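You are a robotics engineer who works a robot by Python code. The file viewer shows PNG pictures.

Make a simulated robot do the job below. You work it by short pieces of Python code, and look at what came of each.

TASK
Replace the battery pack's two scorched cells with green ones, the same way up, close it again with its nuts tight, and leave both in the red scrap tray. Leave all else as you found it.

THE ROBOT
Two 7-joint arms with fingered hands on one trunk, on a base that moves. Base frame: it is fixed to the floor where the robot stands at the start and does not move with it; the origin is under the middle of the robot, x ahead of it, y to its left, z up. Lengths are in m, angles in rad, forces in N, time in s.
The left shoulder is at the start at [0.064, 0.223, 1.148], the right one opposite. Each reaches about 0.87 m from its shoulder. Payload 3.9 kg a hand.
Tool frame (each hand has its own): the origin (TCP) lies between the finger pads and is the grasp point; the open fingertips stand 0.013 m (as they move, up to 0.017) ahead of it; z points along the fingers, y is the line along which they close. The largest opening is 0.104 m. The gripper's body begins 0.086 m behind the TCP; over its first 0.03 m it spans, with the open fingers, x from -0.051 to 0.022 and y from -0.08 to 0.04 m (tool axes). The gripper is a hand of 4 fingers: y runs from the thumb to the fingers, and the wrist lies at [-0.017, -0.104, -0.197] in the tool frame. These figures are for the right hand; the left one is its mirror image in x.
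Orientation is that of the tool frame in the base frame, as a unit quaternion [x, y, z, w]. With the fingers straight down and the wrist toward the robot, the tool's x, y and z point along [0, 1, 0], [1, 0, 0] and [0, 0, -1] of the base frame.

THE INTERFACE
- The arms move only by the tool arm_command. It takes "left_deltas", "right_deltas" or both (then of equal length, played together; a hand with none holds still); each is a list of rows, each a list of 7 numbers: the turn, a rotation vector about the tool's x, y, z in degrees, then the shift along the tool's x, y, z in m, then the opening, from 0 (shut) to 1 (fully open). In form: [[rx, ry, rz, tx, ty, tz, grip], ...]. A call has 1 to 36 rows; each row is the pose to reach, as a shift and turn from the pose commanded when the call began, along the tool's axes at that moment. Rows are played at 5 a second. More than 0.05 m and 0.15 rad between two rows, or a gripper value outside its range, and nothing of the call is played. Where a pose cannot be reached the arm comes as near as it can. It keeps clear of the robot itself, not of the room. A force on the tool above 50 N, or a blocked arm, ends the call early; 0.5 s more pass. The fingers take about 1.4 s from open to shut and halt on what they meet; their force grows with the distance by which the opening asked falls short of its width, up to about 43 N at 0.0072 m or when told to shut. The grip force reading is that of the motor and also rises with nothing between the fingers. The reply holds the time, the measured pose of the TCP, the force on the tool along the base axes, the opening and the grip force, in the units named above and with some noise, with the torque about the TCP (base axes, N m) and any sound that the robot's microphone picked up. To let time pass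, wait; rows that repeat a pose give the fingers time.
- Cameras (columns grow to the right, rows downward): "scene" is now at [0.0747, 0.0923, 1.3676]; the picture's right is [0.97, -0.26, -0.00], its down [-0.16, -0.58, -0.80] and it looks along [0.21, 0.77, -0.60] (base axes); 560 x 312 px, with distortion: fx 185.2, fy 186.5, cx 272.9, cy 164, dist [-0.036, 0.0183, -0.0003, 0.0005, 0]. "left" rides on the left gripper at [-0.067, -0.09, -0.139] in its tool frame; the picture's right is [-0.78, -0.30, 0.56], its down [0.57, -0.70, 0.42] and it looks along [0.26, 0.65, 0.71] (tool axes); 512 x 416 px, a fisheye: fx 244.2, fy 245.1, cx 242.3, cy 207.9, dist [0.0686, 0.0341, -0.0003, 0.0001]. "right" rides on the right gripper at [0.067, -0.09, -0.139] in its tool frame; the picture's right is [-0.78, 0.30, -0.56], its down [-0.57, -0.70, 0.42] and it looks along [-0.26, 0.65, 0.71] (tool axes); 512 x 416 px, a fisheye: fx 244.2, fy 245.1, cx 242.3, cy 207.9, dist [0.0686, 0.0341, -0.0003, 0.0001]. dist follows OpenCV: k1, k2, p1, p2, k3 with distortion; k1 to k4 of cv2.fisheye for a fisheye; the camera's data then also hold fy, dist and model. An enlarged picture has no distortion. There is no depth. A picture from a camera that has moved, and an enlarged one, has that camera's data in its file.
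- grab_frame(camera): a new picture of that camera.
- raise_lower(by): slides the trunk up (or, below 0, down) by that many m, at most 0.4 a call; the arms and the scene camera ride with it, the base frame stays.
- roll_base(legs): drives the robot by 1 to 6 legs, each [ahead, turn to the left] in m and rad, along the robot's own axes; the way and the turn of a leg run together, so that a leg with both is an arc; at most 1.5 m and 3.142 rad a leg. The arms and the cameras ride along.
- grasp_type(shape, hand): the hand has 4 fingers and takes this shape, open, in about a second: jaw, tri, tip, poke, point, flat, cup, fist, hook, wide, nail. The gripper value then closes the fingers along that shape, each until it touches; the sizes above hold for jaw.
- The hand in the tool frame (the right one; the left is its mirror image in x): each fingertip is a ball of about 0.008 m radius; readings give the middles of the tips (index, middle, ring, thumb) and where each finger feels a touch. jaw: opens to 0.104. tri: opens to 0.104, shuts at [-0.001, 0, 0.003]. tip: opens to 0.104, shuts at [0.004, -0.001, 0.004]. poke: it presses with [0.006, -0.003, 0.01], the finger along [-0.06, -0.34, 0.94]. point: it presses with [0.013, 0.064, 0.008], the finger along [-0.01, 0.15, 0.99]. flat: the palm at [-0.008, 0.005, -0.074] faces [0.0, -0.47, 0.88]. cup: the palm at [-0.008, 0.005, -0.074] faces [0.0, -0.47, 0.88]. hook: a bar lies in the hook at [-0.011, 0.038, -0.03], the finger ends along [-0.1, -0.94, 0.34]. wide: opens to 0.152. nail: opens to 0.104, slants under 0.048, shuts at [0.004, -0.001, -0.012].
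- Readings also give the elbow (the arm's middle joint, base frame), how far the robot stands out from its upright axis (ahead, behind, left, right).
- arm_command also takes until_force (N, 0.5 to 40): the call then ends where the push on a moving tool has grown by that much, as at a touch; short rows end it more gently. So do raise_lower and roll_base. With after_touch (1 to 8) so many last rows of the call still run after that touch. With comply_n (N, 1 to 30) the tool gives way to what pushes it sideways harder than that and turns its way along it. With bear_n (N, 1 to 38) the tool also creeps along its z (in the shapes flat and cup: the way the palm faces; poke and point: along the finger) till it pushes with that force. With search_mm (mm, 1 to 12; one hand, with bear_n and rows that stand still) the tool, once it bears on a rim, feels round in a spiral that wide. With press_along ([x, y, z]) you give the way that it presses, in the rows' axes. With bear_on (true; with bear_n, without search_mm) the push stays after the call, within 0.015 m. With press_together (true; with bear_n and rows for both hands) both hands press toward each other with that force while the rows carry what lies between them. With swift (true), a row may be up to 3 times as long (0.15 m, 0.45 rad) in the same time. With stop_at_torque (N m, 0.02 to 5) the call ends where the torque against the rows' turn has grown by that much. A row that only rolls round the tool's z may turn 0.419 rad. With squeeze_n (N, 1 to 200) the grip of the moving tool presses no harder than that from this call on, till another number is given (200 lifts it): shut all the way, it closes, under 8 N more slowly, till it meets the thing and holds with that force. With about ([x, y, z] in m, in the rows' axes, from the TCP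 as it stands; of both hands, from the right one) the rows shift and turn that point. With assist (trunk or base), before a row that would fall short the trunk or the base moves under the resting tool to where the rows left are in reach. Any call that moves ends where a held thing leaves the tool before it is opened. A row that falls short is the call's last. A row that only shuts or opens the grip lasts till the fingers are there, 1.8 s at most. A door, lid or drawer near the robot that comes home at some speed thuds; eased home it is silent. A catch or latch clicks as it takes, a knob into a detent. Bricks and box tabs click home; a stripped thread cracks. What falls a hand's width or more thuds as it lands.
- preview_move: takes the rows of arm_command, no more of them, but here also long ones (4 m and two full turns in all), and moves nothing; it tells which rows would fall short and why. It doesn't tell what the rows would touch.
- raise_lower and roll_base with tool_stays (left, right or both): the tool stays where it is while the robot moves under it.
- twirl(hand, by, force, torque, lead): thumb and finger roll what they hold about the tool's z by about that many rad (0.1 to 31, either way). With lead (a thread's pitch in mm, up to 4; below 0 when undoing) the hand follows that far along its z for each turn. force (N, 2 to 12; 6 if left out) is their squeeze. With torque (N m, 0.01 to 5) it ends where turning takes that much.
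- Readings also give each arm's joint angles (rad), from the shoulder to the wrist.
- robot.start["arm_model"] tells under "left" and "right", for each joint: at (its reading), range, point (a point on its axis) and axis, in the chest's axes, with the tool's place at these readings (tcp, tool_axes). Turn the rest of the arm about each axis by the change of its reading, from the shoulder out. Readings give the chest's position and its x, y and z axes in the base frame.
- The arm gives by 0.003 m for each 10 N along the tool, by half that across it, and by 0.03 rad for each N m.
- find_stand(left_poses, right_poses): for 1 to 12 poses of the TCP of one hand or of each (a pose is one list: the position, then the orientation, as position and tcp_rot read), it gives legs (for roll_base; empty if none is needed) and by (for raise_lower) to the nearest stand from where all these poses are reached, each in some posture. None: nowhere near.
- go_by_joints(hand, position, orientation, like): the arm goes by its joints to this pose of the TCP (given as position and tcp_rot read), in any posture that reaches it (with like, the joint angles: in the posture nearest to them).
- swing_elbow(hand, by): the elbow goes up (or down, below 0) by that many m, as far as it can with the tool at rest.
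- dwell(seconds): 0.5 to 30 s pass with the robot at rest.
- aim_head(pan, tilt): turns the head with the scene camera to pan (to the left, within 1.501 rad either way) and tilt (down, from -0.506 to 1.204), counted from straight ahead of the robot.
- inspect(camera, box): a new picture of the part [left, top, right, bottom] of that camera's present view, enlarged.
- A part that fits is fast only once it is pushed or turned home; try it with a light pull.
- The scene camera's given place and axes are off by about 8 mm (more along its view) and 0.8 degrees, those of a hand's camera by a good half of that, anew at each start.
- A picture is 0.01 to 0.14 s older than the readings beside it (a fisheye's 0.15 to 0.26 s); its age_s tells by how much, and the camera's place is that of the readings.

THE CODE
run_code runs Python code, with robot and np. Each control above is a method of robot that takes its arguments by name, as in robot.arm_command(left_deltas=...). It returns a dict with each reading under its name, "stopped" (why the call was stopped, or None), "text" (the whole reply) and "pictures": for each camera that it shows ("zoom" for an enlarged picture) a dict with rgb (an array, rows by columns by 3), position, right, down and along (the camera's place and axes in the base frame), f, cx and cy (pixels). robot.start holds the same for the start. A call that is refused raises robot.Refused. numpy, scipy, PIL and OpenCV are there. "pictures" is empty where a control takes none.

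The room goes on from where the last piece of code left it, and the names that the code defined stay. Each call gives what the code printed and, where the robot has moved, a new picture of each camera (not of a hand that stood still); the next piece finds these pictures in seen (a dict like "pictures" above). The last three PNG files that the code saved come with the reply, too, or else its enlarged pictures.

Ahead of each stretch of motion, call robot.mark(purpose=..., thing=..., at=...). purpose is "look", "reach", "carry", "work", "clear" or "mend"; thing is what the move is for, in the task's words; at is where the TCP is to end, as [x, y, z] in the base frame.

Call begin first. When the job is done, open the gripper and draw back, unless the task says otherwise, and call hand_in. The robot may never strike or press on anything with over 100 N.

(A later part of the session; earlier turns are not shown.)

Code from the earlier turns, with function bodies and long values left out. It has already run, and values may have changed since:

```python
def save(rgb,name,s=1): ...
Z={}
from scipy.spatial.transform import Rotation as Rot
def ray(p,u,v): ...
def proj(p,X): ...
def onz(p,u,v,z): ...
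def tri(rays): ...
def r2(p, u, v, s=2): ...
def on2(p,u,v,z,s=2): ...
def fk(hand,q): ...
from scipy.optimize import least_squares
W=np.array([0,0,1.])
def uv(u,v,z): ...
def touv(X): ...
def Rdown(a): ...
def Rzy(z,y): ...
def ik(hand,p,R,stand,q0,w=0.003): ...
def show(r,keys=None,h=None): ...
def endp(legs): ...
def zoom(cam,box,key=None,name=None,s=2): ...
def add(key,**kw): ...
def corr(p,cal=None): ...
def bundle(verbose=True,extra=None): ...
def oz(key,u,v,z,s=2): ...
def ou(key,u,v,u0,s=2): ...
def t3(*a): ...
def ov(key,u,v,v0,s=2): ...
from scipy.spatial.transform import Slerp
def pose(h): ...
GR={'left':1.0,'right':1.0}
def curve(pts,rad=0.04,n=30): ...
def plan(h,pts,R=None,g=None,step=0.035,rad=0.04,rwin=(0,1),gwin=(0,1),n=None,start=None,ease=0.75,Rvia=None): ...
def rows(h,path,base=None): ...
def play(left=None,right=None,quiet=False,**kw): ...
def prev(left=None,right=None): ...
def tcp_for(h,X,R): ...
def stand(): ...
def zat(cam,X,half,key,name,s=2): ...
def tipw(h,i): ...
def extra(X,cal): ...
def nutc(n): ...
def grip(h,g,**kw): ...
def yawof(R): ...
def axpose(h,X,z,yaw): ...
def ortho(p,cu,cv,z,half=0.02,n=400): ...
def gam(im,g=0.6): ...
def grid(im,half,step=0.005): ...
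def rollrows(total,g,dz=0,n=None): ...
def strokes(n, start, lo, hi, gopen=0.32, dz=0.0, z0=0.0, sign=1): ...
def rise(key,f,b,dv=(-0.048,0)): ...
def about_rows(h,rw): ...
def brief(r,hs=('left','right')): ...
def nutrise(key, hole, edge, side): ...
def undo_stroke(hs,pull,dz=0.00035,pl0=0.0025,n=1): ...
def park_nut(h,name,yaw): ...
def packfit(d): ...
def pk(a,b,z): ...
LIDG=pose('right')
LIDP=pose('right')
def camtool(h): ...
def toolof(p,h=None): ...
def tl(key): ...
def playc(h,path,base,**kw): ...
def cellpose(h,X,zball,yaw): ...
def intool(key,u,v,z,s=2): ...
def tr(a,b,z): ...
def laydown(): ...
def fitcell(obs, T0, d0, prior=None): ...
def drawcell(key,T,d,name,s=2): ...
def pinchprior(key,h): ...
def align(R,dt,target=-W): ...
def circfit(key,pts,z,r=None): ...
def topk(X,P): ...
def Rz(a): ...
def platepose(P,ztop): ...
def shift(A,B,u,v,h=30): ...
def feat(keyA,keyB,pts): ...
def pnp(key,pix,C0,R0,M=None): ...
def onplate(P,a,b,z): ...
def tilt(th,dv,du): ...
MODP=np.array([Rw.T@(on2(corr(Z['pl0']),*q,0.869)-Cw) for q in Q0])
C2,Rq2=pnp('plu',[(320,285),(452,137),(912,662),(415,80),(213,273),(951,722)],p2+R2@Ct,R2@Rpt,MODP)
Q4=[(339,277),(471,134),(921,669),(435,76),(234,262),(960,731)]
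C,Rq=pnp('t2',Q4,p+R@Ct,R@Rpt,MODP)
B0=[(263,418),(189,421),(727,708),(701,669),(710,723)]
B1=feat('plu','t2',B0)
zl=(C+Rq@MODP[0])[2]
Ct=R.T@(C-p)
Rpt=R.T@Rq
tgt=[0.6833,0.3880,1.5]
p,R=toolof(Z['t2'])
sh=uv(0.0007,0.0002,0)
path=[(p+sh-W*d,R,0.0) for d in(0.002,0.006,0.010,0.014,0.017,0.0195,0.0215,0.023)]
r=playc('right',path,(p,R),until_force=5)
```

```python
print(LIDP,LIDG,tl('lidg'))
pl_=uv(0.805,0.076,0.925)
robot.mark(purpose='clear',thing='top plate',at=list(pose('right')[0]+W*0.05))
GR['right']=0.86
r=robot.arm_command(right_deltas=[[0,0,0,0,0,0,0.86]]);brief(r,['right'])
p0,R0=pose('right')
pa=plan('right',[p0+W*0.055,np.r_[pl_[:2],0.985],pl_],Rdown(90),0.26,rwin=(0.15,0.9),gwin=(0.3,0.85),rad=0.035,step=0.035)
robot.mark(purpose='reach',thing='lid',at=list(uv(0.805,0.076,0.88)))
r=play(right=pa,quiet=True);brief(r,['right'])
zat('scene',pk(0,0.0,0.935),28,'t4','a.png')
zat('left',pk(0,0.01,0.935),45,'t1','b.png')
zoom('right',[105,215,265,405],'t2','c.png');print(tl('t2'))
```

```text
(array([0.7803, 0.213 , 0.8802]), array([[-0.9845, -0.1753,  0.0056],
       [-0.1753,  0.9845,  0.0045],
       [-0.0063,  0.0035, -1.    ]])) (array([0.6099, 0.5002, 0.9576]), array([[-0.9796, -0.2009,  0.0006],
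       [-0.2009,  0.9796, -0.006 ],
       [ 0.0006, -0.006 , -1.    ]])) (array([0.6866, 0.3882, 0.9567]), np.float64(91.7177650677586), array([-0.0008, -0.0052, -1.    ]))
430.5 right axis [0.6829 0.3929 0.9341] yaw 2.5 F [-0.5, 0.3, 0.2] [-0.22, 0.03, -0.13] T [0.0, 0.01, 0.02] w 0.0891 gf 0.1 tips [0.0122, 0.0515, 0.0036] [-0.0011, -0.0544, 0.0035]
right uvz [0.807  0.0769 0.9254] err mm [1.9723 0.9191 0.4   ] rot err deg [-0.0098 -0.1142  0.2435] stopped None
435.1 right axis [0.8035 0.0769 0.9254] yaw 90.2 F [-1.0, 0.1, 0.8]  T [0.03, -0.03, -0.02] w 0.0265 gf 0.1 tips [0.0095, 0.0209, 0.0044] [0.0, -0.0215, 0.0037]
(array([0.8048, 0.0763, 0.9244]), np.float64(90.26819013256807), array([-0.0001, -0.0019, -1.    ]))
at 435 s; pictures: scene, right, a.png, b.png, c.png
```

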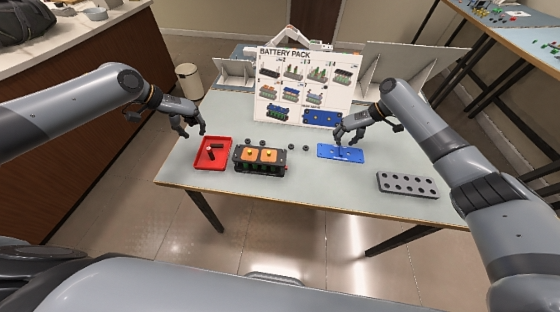

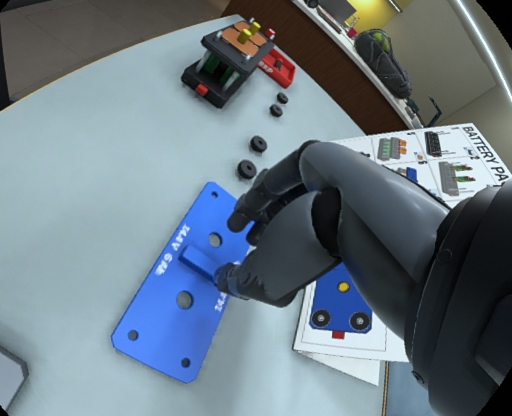

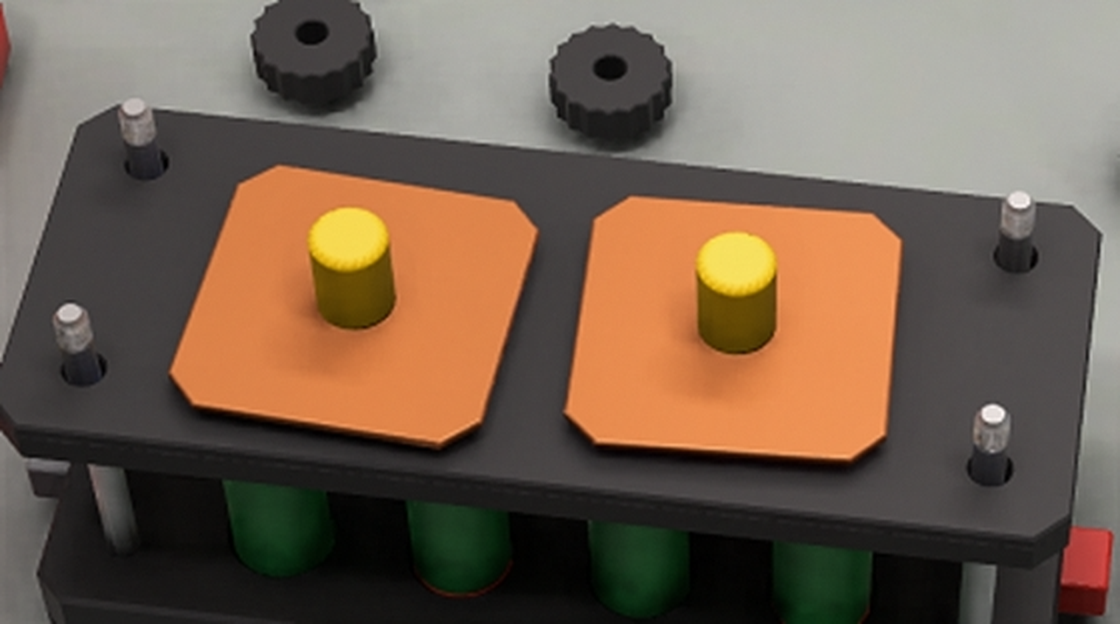

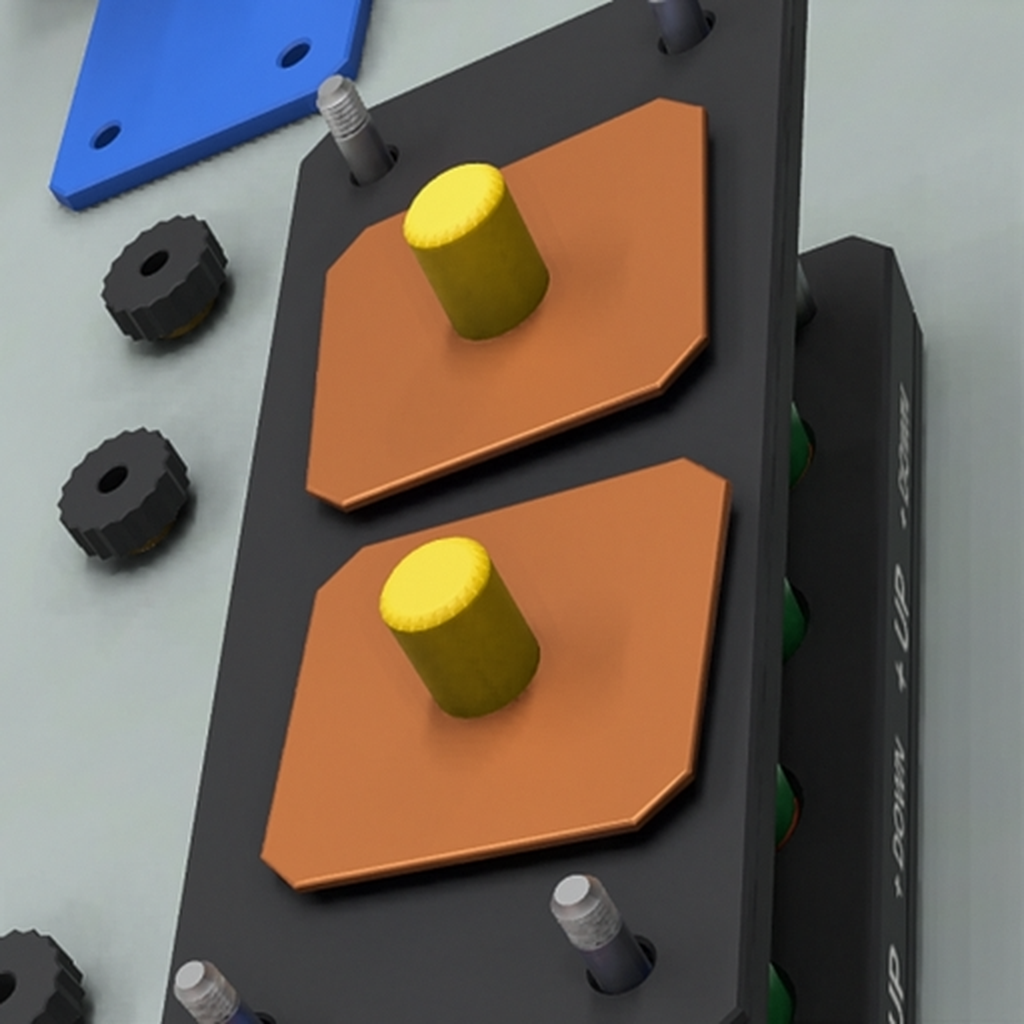

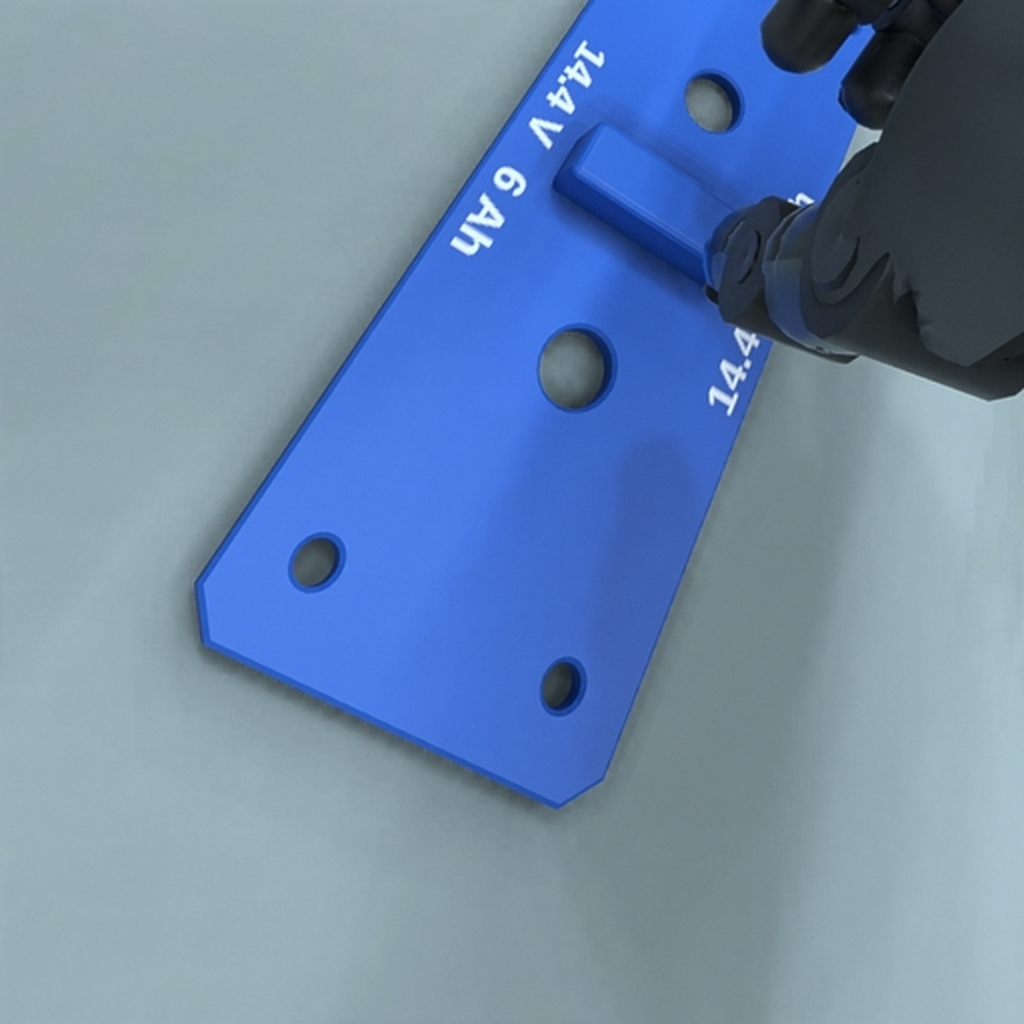

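```python
S={'BL':oz('t4',134,107,0.951),'FL':oz('t4',70,313,0.951),'BR':oz('t4',1018,201,0.951),'FR':oz('t4',992,414,0.951)}
PKs,e=packfit(S);print('studs',PKs,e)
Hs={'BL':oz('t4',146,163,0.9357),'FL':oz('t4',83,369,0.9357),'BR':oz('t4',1016,257,0.9357),'FR':oz('t4',990,469,0.9357)}
PH,e=packfit(Hs);print('holes',PH,e)
for nm,a,b in[('FLtip',(70,313),(572,890)),('FLhole',(83,369),(620,966)),('BRhole',(1016,257),(373,165)),('FRhole',(990,469),(686,33)),('BLtip',(134,107),(190,977))]:
    X,e=t3(('t4',)+a,('t1',)+b);print(nm,topk(X,PH),X[2],e[0])
# order: back-left(b+), back-right, right-back, right-front, front-right, front-left, left-front, left-back
Ls=[(280,165),(514,201),(538,230),(484,419),(440,444),(193,404),(170,375),(238,184),(348,237)]
Ll=[(262,856),(316,592),(364,547),(685,458),(731,484),(692,775),(636,822),(297,886),(435,583)]
Rs=[(630,196),(873,213),(902,240),(886,436),(851,460),(595,444),(565,413),(594,219),(736,262)]
Rl=[(306,490),(326,273),(366,230),(660,98),(707,106),(707,338),(660,385),(343,506),(453,205)]
for A_,B_ in((Ls,Ll),(Rs,Rl)):
    for a,b in zip(A_,B_):
        X,e=t3(('t4',)+a,('t1',)+b);print(np.round(topk(X,PH),1),round(X[2],4),round(e[0],2))
    print()
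```

```text
studs [0.6835 0.3875 1.5926] 0.1533815257057647
holes [0.6833 0.3872 1.5654] 0.08944230756097182
FLtip [-22.7051  80.6984] 0.9494865383165636 0.10579140189899694
FLhole [-22.8224  80.6369] 0.9339657015526606 0.022508314142897192
BRhole [ 24.9639 -80.064 ] 0.9344312463344595 0.027523828201019746
FRhole [-23.1984 -80.0036] 0.9344526692132642 0.14199729291388263
BLtip [25.5975 80.8559] 0.9491382981814688 0.03951385475576009
[24.5 55. ] 0.9384 0.13
[21.8 11.2] 0.9388 0.07
[15.3  5.8] 0.939 0.22
[-28.1   8. ] 0.9388 0.49
[-34.1  14.6] 0.9385 0.37
[-31.2  58.6] 0.9383 0.32
[-25.3  63.9] 0.9384 0.02
[18.7 61.5] 0.9387 0.23
[-4.9 34.9] 0.9562 0.25

[25.9 -9.3] 0.9386 0.13
[ 27.9 -53.5] 0.9388 0.14
[ 22.1 -59.4] 0.9389 0.23
[-22.  -61.6] 0.9391 0.1
[-28.4 -56.1] 0.9392 0.42
[-30.3 -11.9] 0.9386 0.17
[-24.7  -5.8] 0.9391 0.15
[19.6 -3.7] 0.9386 0.16
[ -1.3 -32.5] 0.9564 0.22
at 435 s; pictures: none, as the robot has not moved
```

```python
PK=np.array([0.6834,0.3874,1.58])
XL=pk(-0.006,0.0346,0)
base=toolof(Z['t1'])
pt,Rt=cellpose('left',XL,0.951,-57)
robot.mark(purpose='mend',thing='bus bar',at=list(pt))
pa=plan('left',[np.r_[pt[:2],1.005],pt+W*0.020],Rt,0.26,rad=0.03,step=0.03,start=(base[0],base[1],0.29))
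r=playc('left',pa,base)
zat('left',XL+W*0.945,65,'t1','a.png');print(tl('t1'))
zat('scene',pk(0,0.0,0.935),28,'t4','b.png');
```

```text
437.5 left axis [0.6777 0.4209 0.9727] yaw -57.1 F [0.3, -0.4, -0.3]  T [0.01, 0.0, 0.01] w 0.0269 gf 0.0 tips [-0.0086, 0.0212, 0.0044] [0.0002, -0.0215, 0.0032]
(array([0.6803, 0.4219, 0.9742]), np.float64(-57.15174401591714), array([-0.0021,  0.0018, -1.    ]))
at 437 s; pictures: scene, left, a.png, b.png
```

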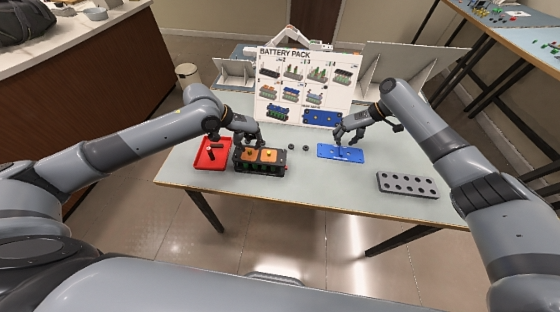

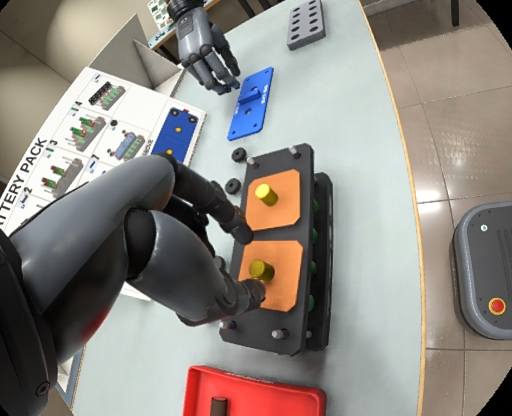

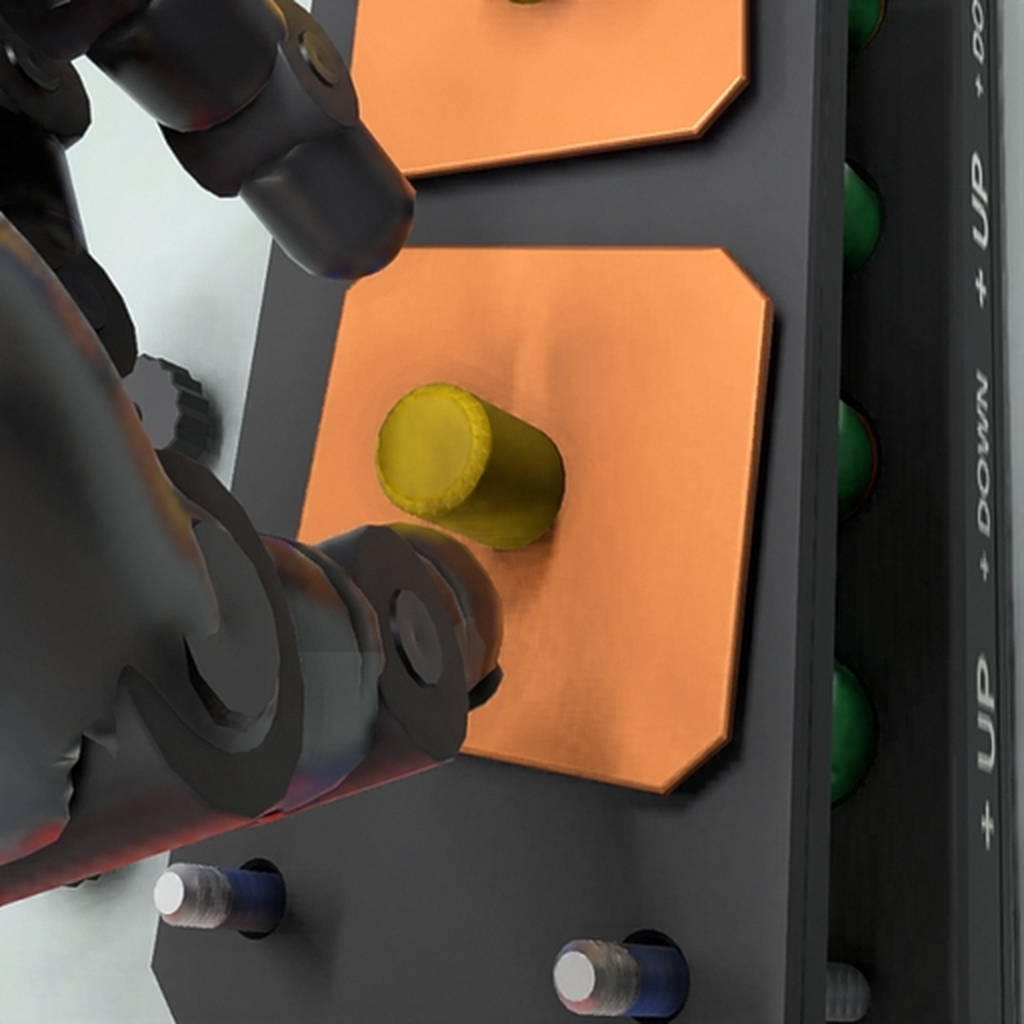

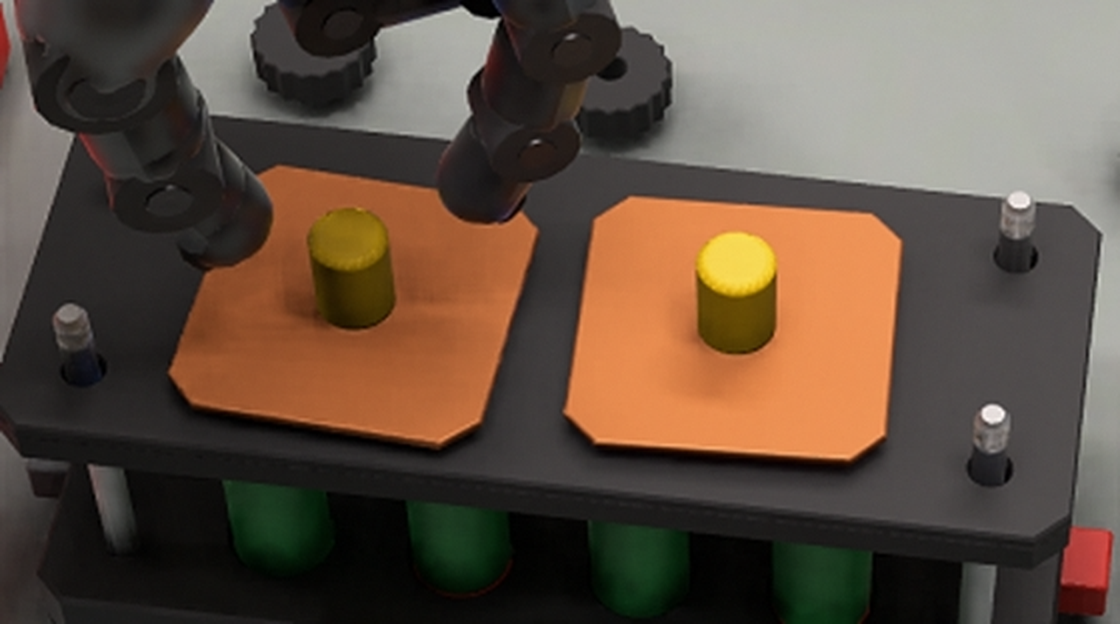

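```python
print('tips',oz('t1',574,976,0.951),oz('t1',169,895,0.951),touv(pk(-0.024,0.08,0)),touv(pk(0.024,0.08,0)))
print('holes',oz('t1',650,975,0.9357),oz('t1',255,898,0.9357))
Xp=oz('t1',428,449,0.9575);print('post',Xp,touv(XL))
base=toolof(Z['t1'])
pt,Rt=cellpose('left',uv(*Xp),0.9512,-57)
path=[(np.r_[pt[:2],z],Rt,0.24) for z in(0.968,0.962,0.957,pt[2])]+[(pt,Rt,0.0)]
r=playc('left',path,base,squeeze_n=5);print(r.get('left_touch'))
zat('left',XL+W*0.945,65,'t1','a.png');print(tl('t1'))
zat('scene',pk(0,0.0,0.935),28,'t4','b.png');
```

```text
tips [0.6582 0.4678 0.951 ] [0.7056 0.4691 0.951 ] [0.6572 0.4667 0.    ] [0.7052 0.468  0.    ]
holes [0.658  0.4673 0.9357] [0.7058 0.4686 0.9357]
post [0.6773 0.423  0.9575] [0.6764 0.4218 0.    ]
439.8 left axis [0.6787 0.4243 0.9545] yaw -57.1 F [-1.4, 0.6, 0.0]  T [-0.03, -0.02, -0.04] w 0.0079 gf 4.8 tips [-0.0081, 0.0101, 0.004] [0.0007, -0.0151, 0.0033]
[[-0.0061, 0.0044, 0.0035], None, None, [-0.0019, -0.0087, 0.0028]]
(array([0.6816, 0.4249, 0.9552]), np.float64(-57.21116295430892), array([-0.0006,  0.002 , -1.    ]))
at 440 s; pictures: scene, left, a.png, b.png
```

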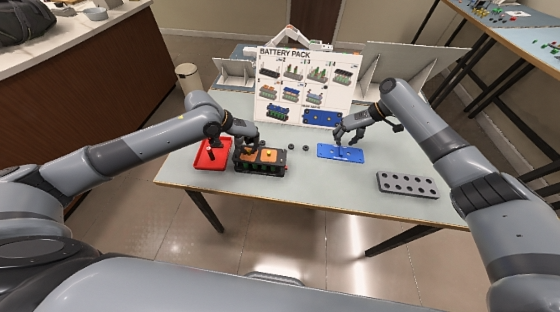

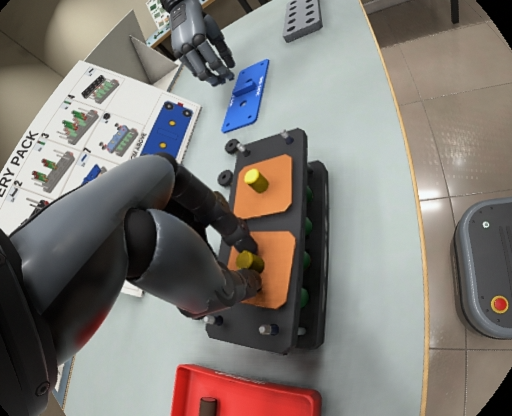

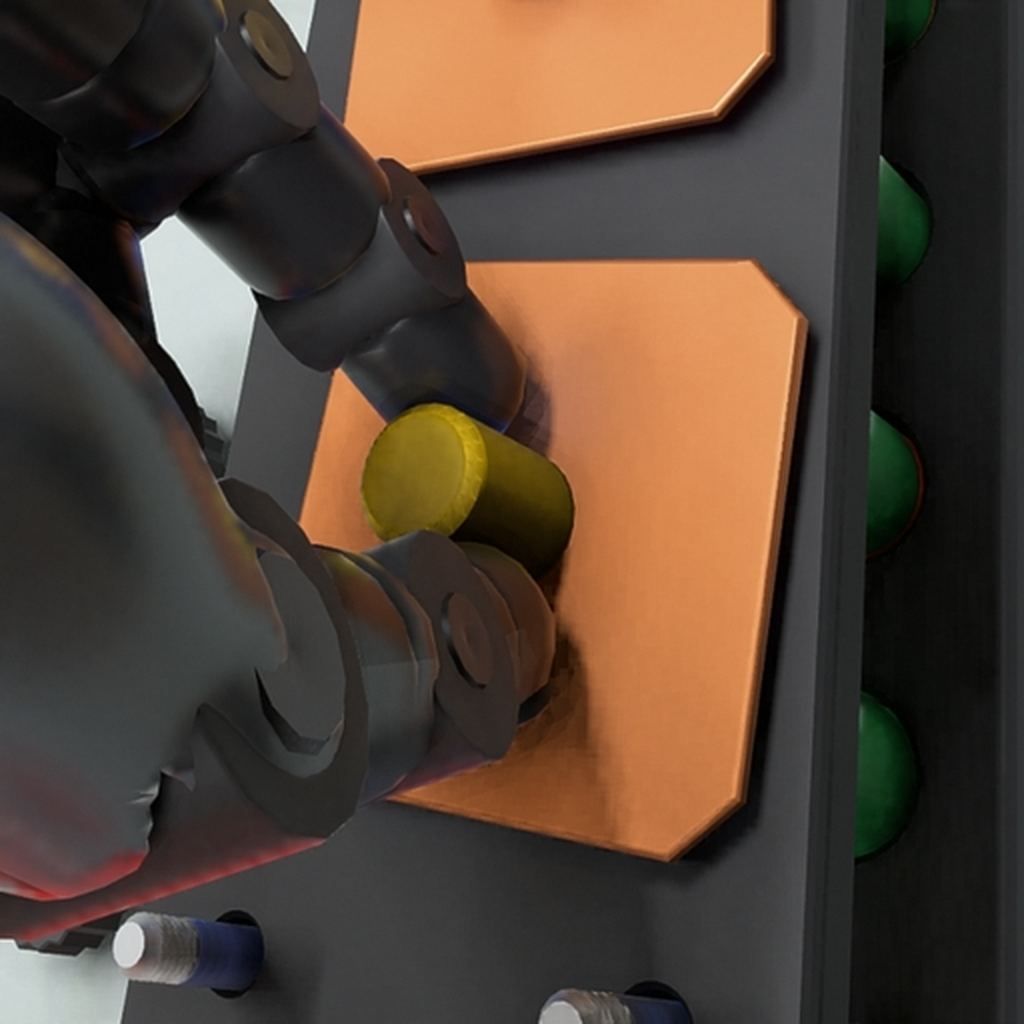

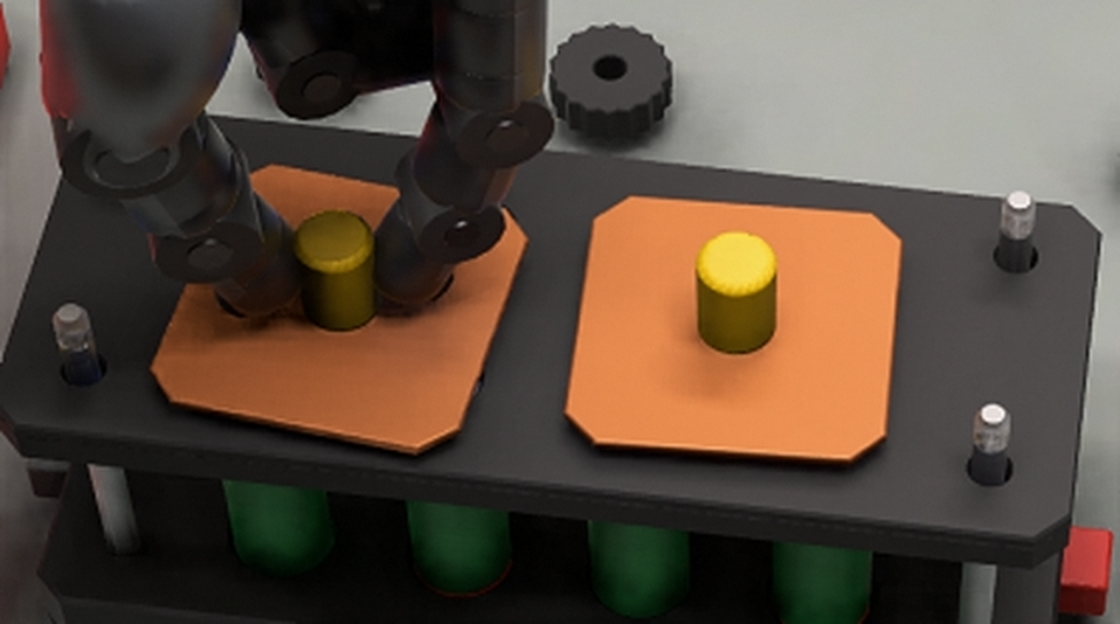

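```python
BM=np.array([(28,22),(28,-22),(22,-28),(-22,-28),(-28,-22),(-28,22),(-22,28),(22,28)],float)
def barfit(key,d,z,P=None):
    P=PH if P is None else P
    A=BM[list(d)];B=np.array([topk(oz(key,*q,z),P) for q in d.values()])
    def f(x):
        c,s=np.cos(x[2]),np.sin(x[2]);return (A@np.array([[c,s],[-s,c]])+x[:2]-B).ravel()
    s=least_squares(f,np.r_[B.mean(0),0]);return np.r_[s.x[:2],np.degrees(s.x[2])],np.abs(s.fun).max()
bl,e=barfit('t4',{0:(272,165),2:(527,239),3:(459,432),4:(417,451),5:(170,400),6:(151,369)},0.940);print(bl,e)
print(barfit('t4',dict(enumerate(Rs[:8])),0.940))
p,R=toolof(Z['t1'])
Xc=uv(*oz('t1',417,475,0.9575));print(touv(Xc),R.T@(Xc-p))
def movebar(b,tb,Xc,p,R,zs,n=3):
    d=pk((tb[0]-b[0])/1000,(tb[1]-b[1])/1000,0)-pk(0,0,0);path=[]
    for i in range(1,n+1):
        f=i/n;Q=Rz(-b[2]*f);path.append((Xc+Q@(p-Xc)+d*f+W*0.0005*(i<n),Q@R,0.0))
    e=path[-1]
    return path,[(e[0]-W*z,e[1],0.0) for z in zs]
pa,pb=movebar(bl,(0,34),Xc,p,R,(0.0015,0.003,0.0045,0.006))
robot.mark(purpose='mend',thing='bus bar',at=list(pb[1][0]))
r=playc('left',pa,(p,R))
zat('left',XL+W*0.945,65,'t1','a.png');print(tl('t1'))
zat('scene',pk(0,0.0,0.935),28,'t4','b.png');
```

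```text
[-6.7103 36.9629 -5.9878] 0.4193902236442355
(array([ -1.9455, -32.8979,   2.8152]), np.float64(0.3201944415048885))
[0.6772 0.4251 0.9575] [-0.0035 -0.0025 -0.0023]
440.8 left axis [0.6842 0.4209 0.9541] yaw -50.7 F [0.3, 0.1, 0.4]  T [0.01, 0.01, 0.0] w 0.0058 gf 3.3 tips [-0.0084, 0.0104, 0.0045] [-0.0002, -0.0147, 0.0032]
(array([0.6891, 0.4216, 0.9555]), np.float64(-50.687005595081054), array([ 0.0028, -0.0041, -1.    ]))
at 441 s; pictures: scene, left, a.png, b.png
```

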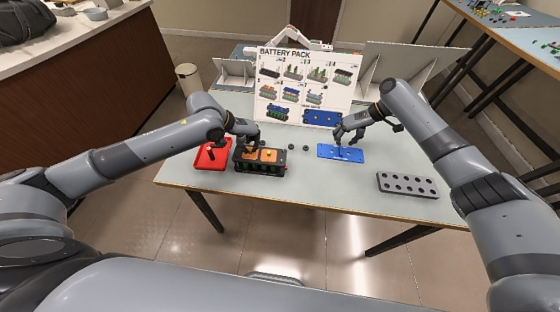

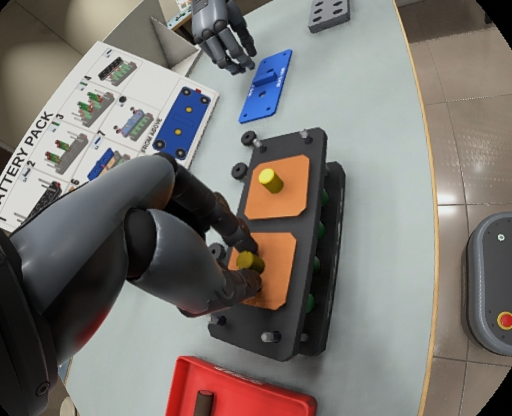

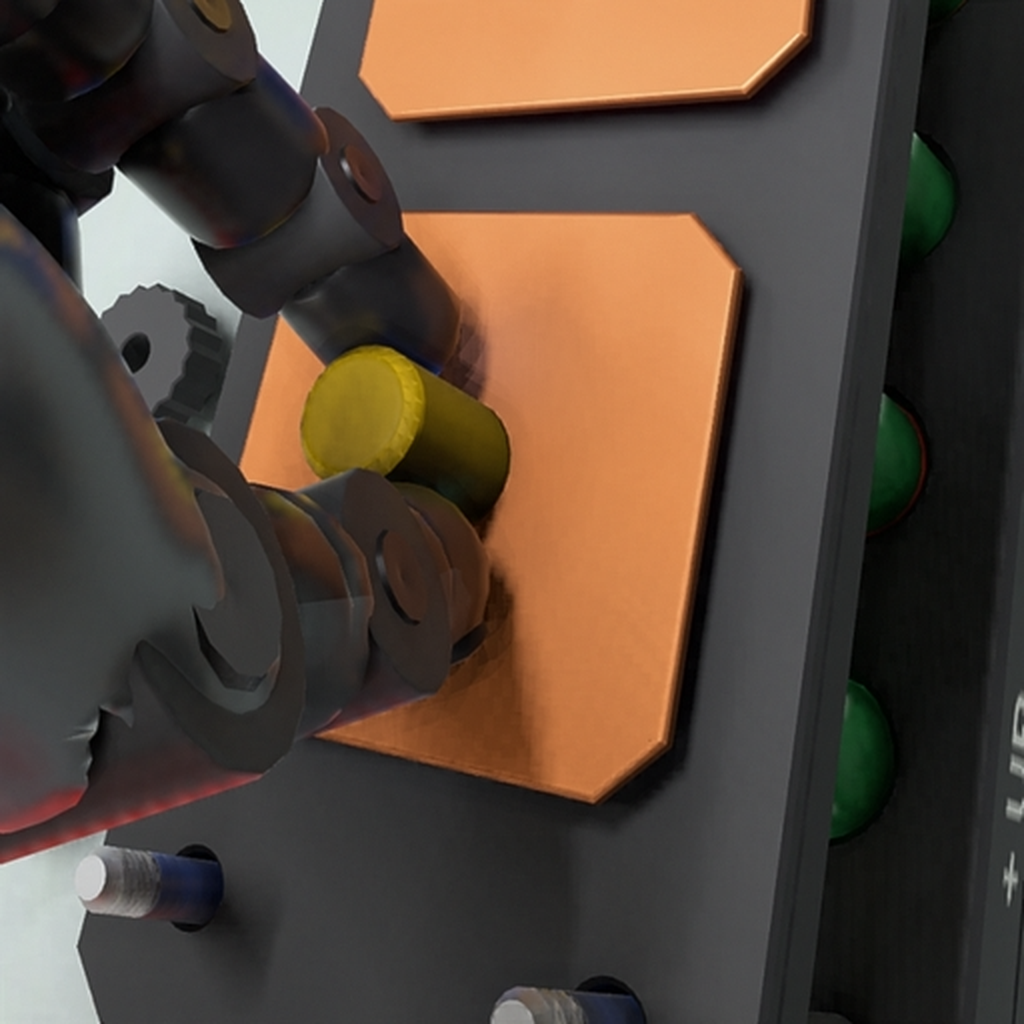

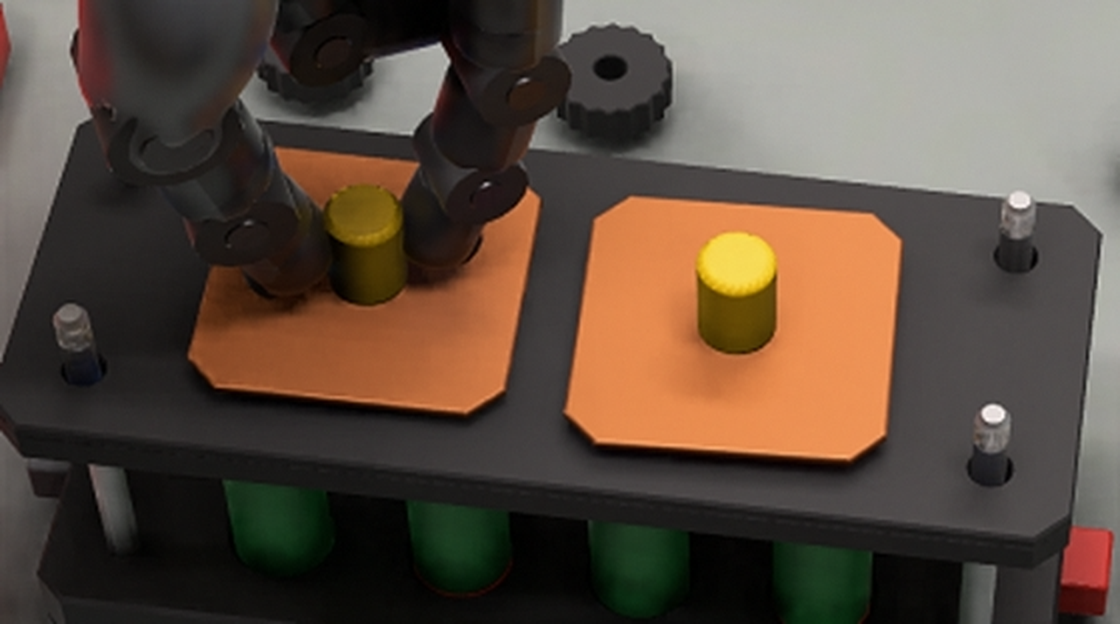

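```python
bl,e=barfit('t4',{2:(541,199),3:(505,389),4:(466,413),5:(215,387),6:(189,357)},0.940);print(bl,e)
p,R=toolof(Z['t1'])
Xc=uv(*oz('t1',356,415,0.9575))
pa,pb=movebar(bl,(0,34),Xc,p,R,(0.0015,0.003,0.0045,0.006),n=1)
r=playc('left',pa+pb,(p,R),until_force=2.5)
zat('left',XL+W*0.945,65,'t1','a.png');print(tl('t1'))
zat('scene',pk(0,0.0,0.935),28,'t4','b.png');
```

```text
[ 0.0399 33.5311  0.7729] 0.48211660809055346
442.5 left axis [0.6856 0.4224 0.9515] yaw -51.6 F [0.3, -1.0, 0.9]  T [0.0, 0.01, 0.0] w 0.006 gf 2.7 tips [-0.0084, 0.0104, 0.0045] [-0.0002, -0.0147, 0.0032]
STOPPED stopped in row 5 (left hand): the force on the tool changed by as much as was asked; the commanded pose now lies on the row's line, as far along as the tool got
(array([0.689 , 0.4233, 0.9529]), np.float64(-51.552910706306605), array([ 0.0025, -0.0039, -1.    ]))
at 442 s; pictures: scene, a.png, b.png
```

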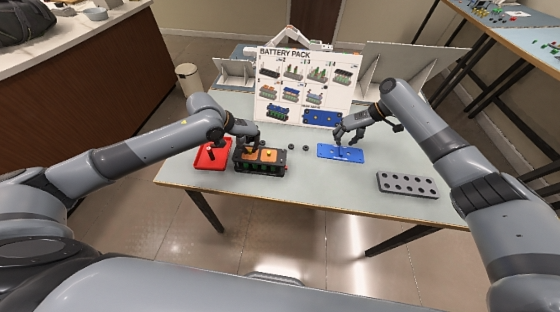

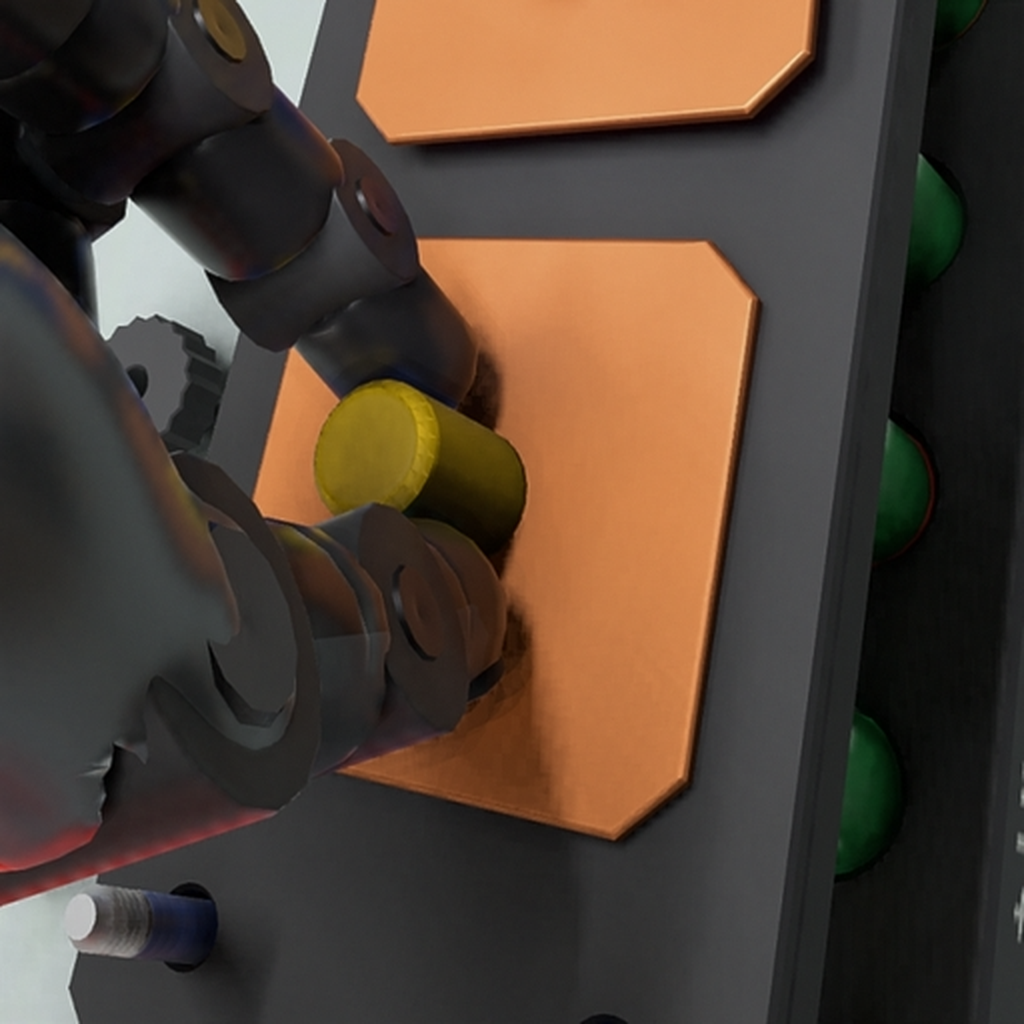

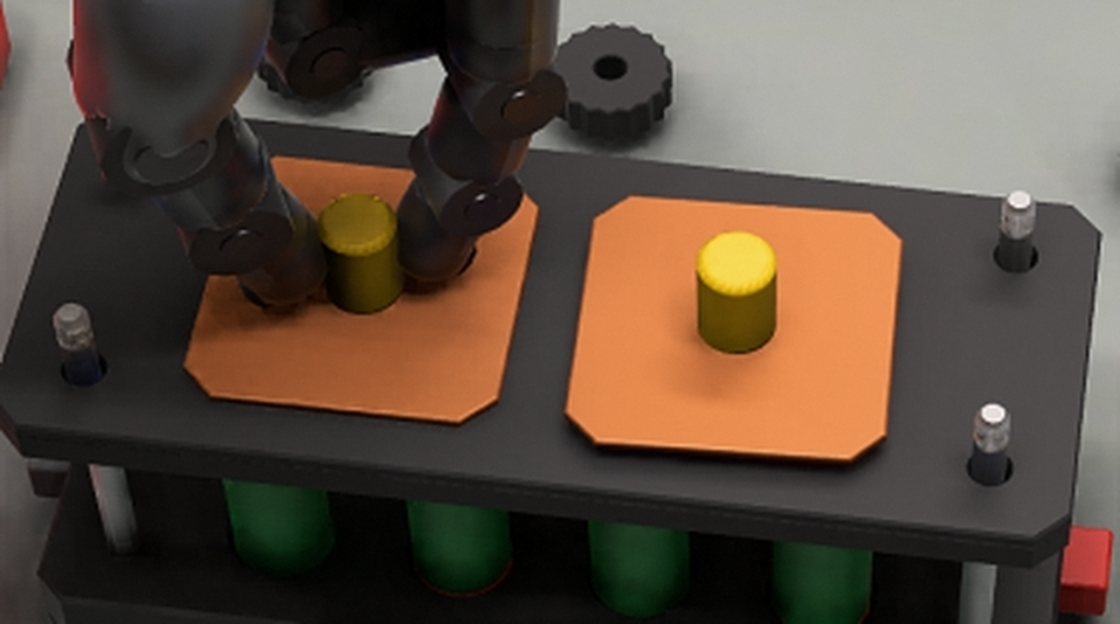

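```python
print(barfit('t4',{2:(538,209),3:(498,400),4:(459,422),5:(210,396),6:(185,366)},0.9373))
XR=pk(-0.002,-0.0329,0)
def postpose(X,z,yaw):
    R=Rdown(yaw);return np.array([X[0],X[1],z])-R@np.array([-0.0037,-0.002,0.0035]),R
base=toolof(Z['t1'])
pt,Rt=postpose(XR,0.9512,-52)
robot.mark(purpose='mend',thing='bus bar',at=list(pt))
path=[(base[0],base[1],0.25)]+plan('left',[base[0]+W*0.028,np.r_[pt[:2],0.981],pt+W*0.019],Rt,0.25,rad=0.014,step=0.018,start=(base[0],base[1],0.25))
r=playc('left',path,base)
zat('left',XR+W*0.945,65,'t1','a.png');print(tl('t1'))
zat('scene',pk(0,0.0,0.935),28,'t4','b.png');
```

```text
(array([-0.1903, 34.5562,  0.3488]), np.float64(0.3162160695067655))
445.5 left axis [0.6826 0.3553 0.972 ] yaw -52.2 F [-0.3, -0.9, 0.2]  T [-0.01, 0.02, 0.01] w 0.0268 gf 0.0 tips [-0.0089, 0.0196, 0.0042] [-0.0003, -0.0217, 0.0032]
(array([0.685 , 0.354 , 0.9726]), np.float64(-52.09855344269054), array([ 0.003 , -0.0019, -1.    ]))
at 445 s; pictures: scene, left, a.png, b.png
```

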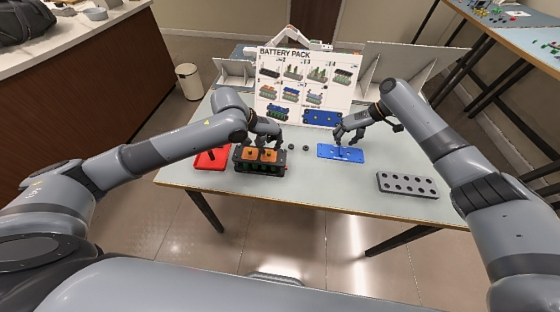

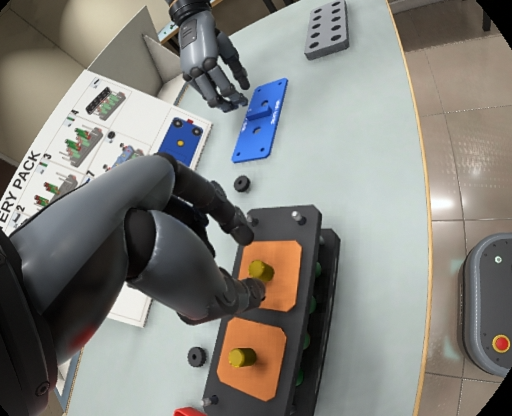

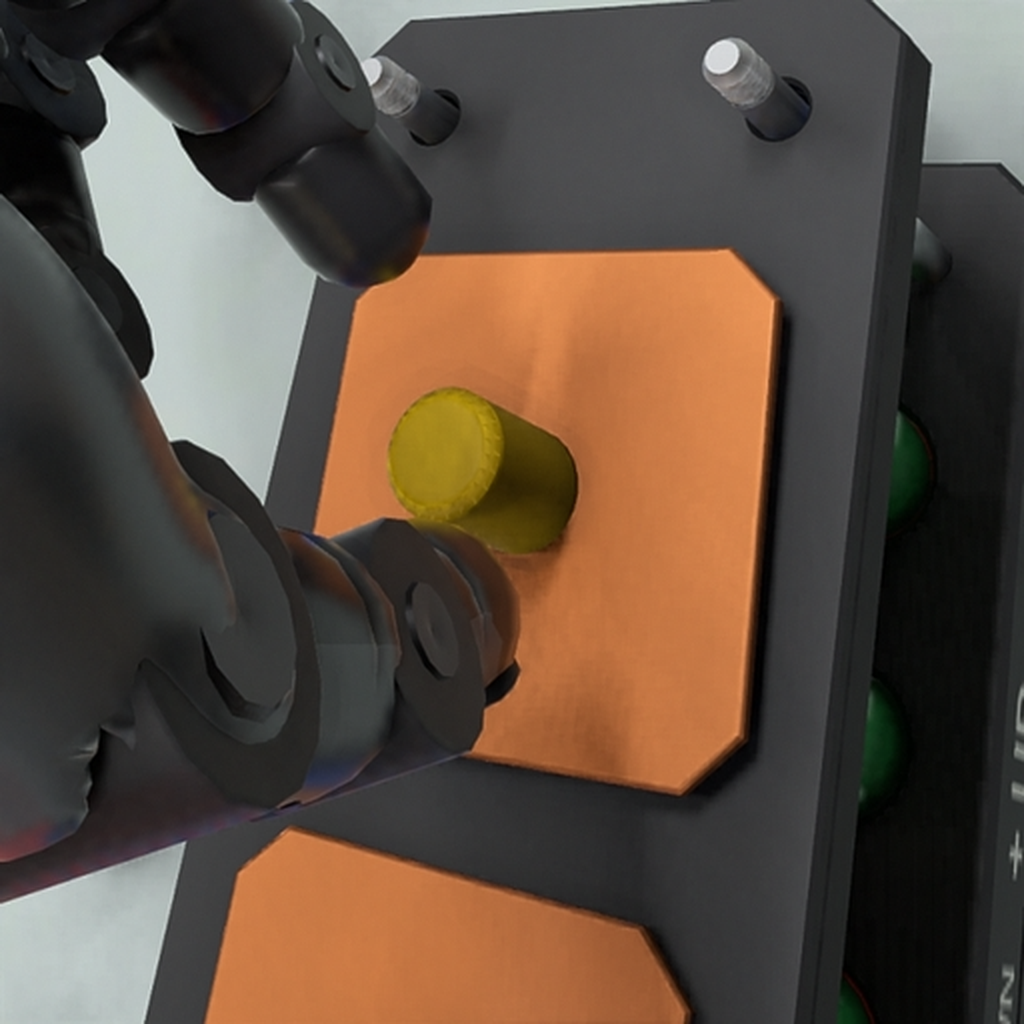

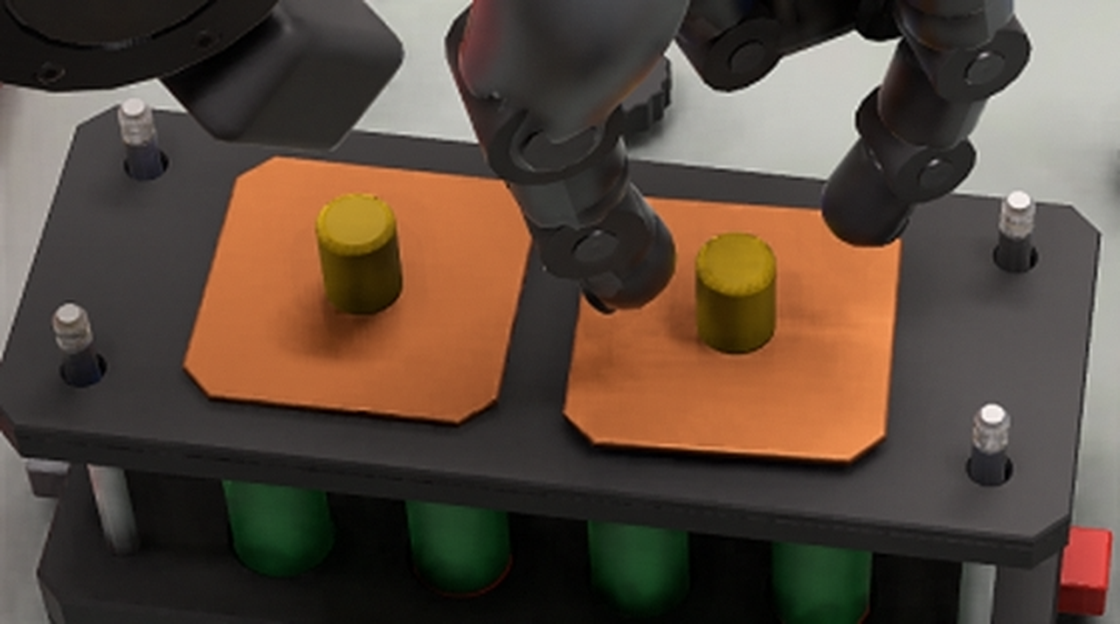

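```python
Xp=oz('t1',440,453,0.9575);print('post',Xp,touv(XR),oz('t1',722,57,0.951),touv(pk(-0.024,-0.08,0)))
base=toolof(Z['t1'])
pt,Rt=postpose(uv(*Xp),0.9512,-52)
path=[(np.r_[pt[:2],z],Rt,0.23) for z in(0.967,0.961,0.957,pt[2])]+[(pt,Rt,0.0)]
r=playc('left',path,base,squeeze_n=5);print(r.get('left_touch'))
zat('left',XR+W*0.945,65,'t1','a.png');print(tl('t1'))
zat('scene',pk(0,0.0,0.935),28,'t4','b.png');
```

```text
post [0.6812 0.3555 0.9575] [0.6823 0.3545 0.    ] [0.6611 0.3085 0.951 ] [0.6616 0.3068 0.    ]
447.1 left axis [0.6829 0.3571 0.9547] yaw -52.2 F [0.0, 0.0, 2.2]  T [-0.02, 0.04, 0.04] w 0.0051 gf 3.7 tips [-0.0079, 0.014, 0.0052] [0.0004, -0.0149, 0.0041]
[[-0.0078, 0.0087, 0.0073], None, None, [-0.0029, -0.0095, 0.0057]]
(array([0.6868, 0.3565, 0.9552]), np.float64(-52.15382375774334), array([-0.0005,  0.006 , -1.    ]))
at 447 s; pictures: scene, left, a.png, b.png
```

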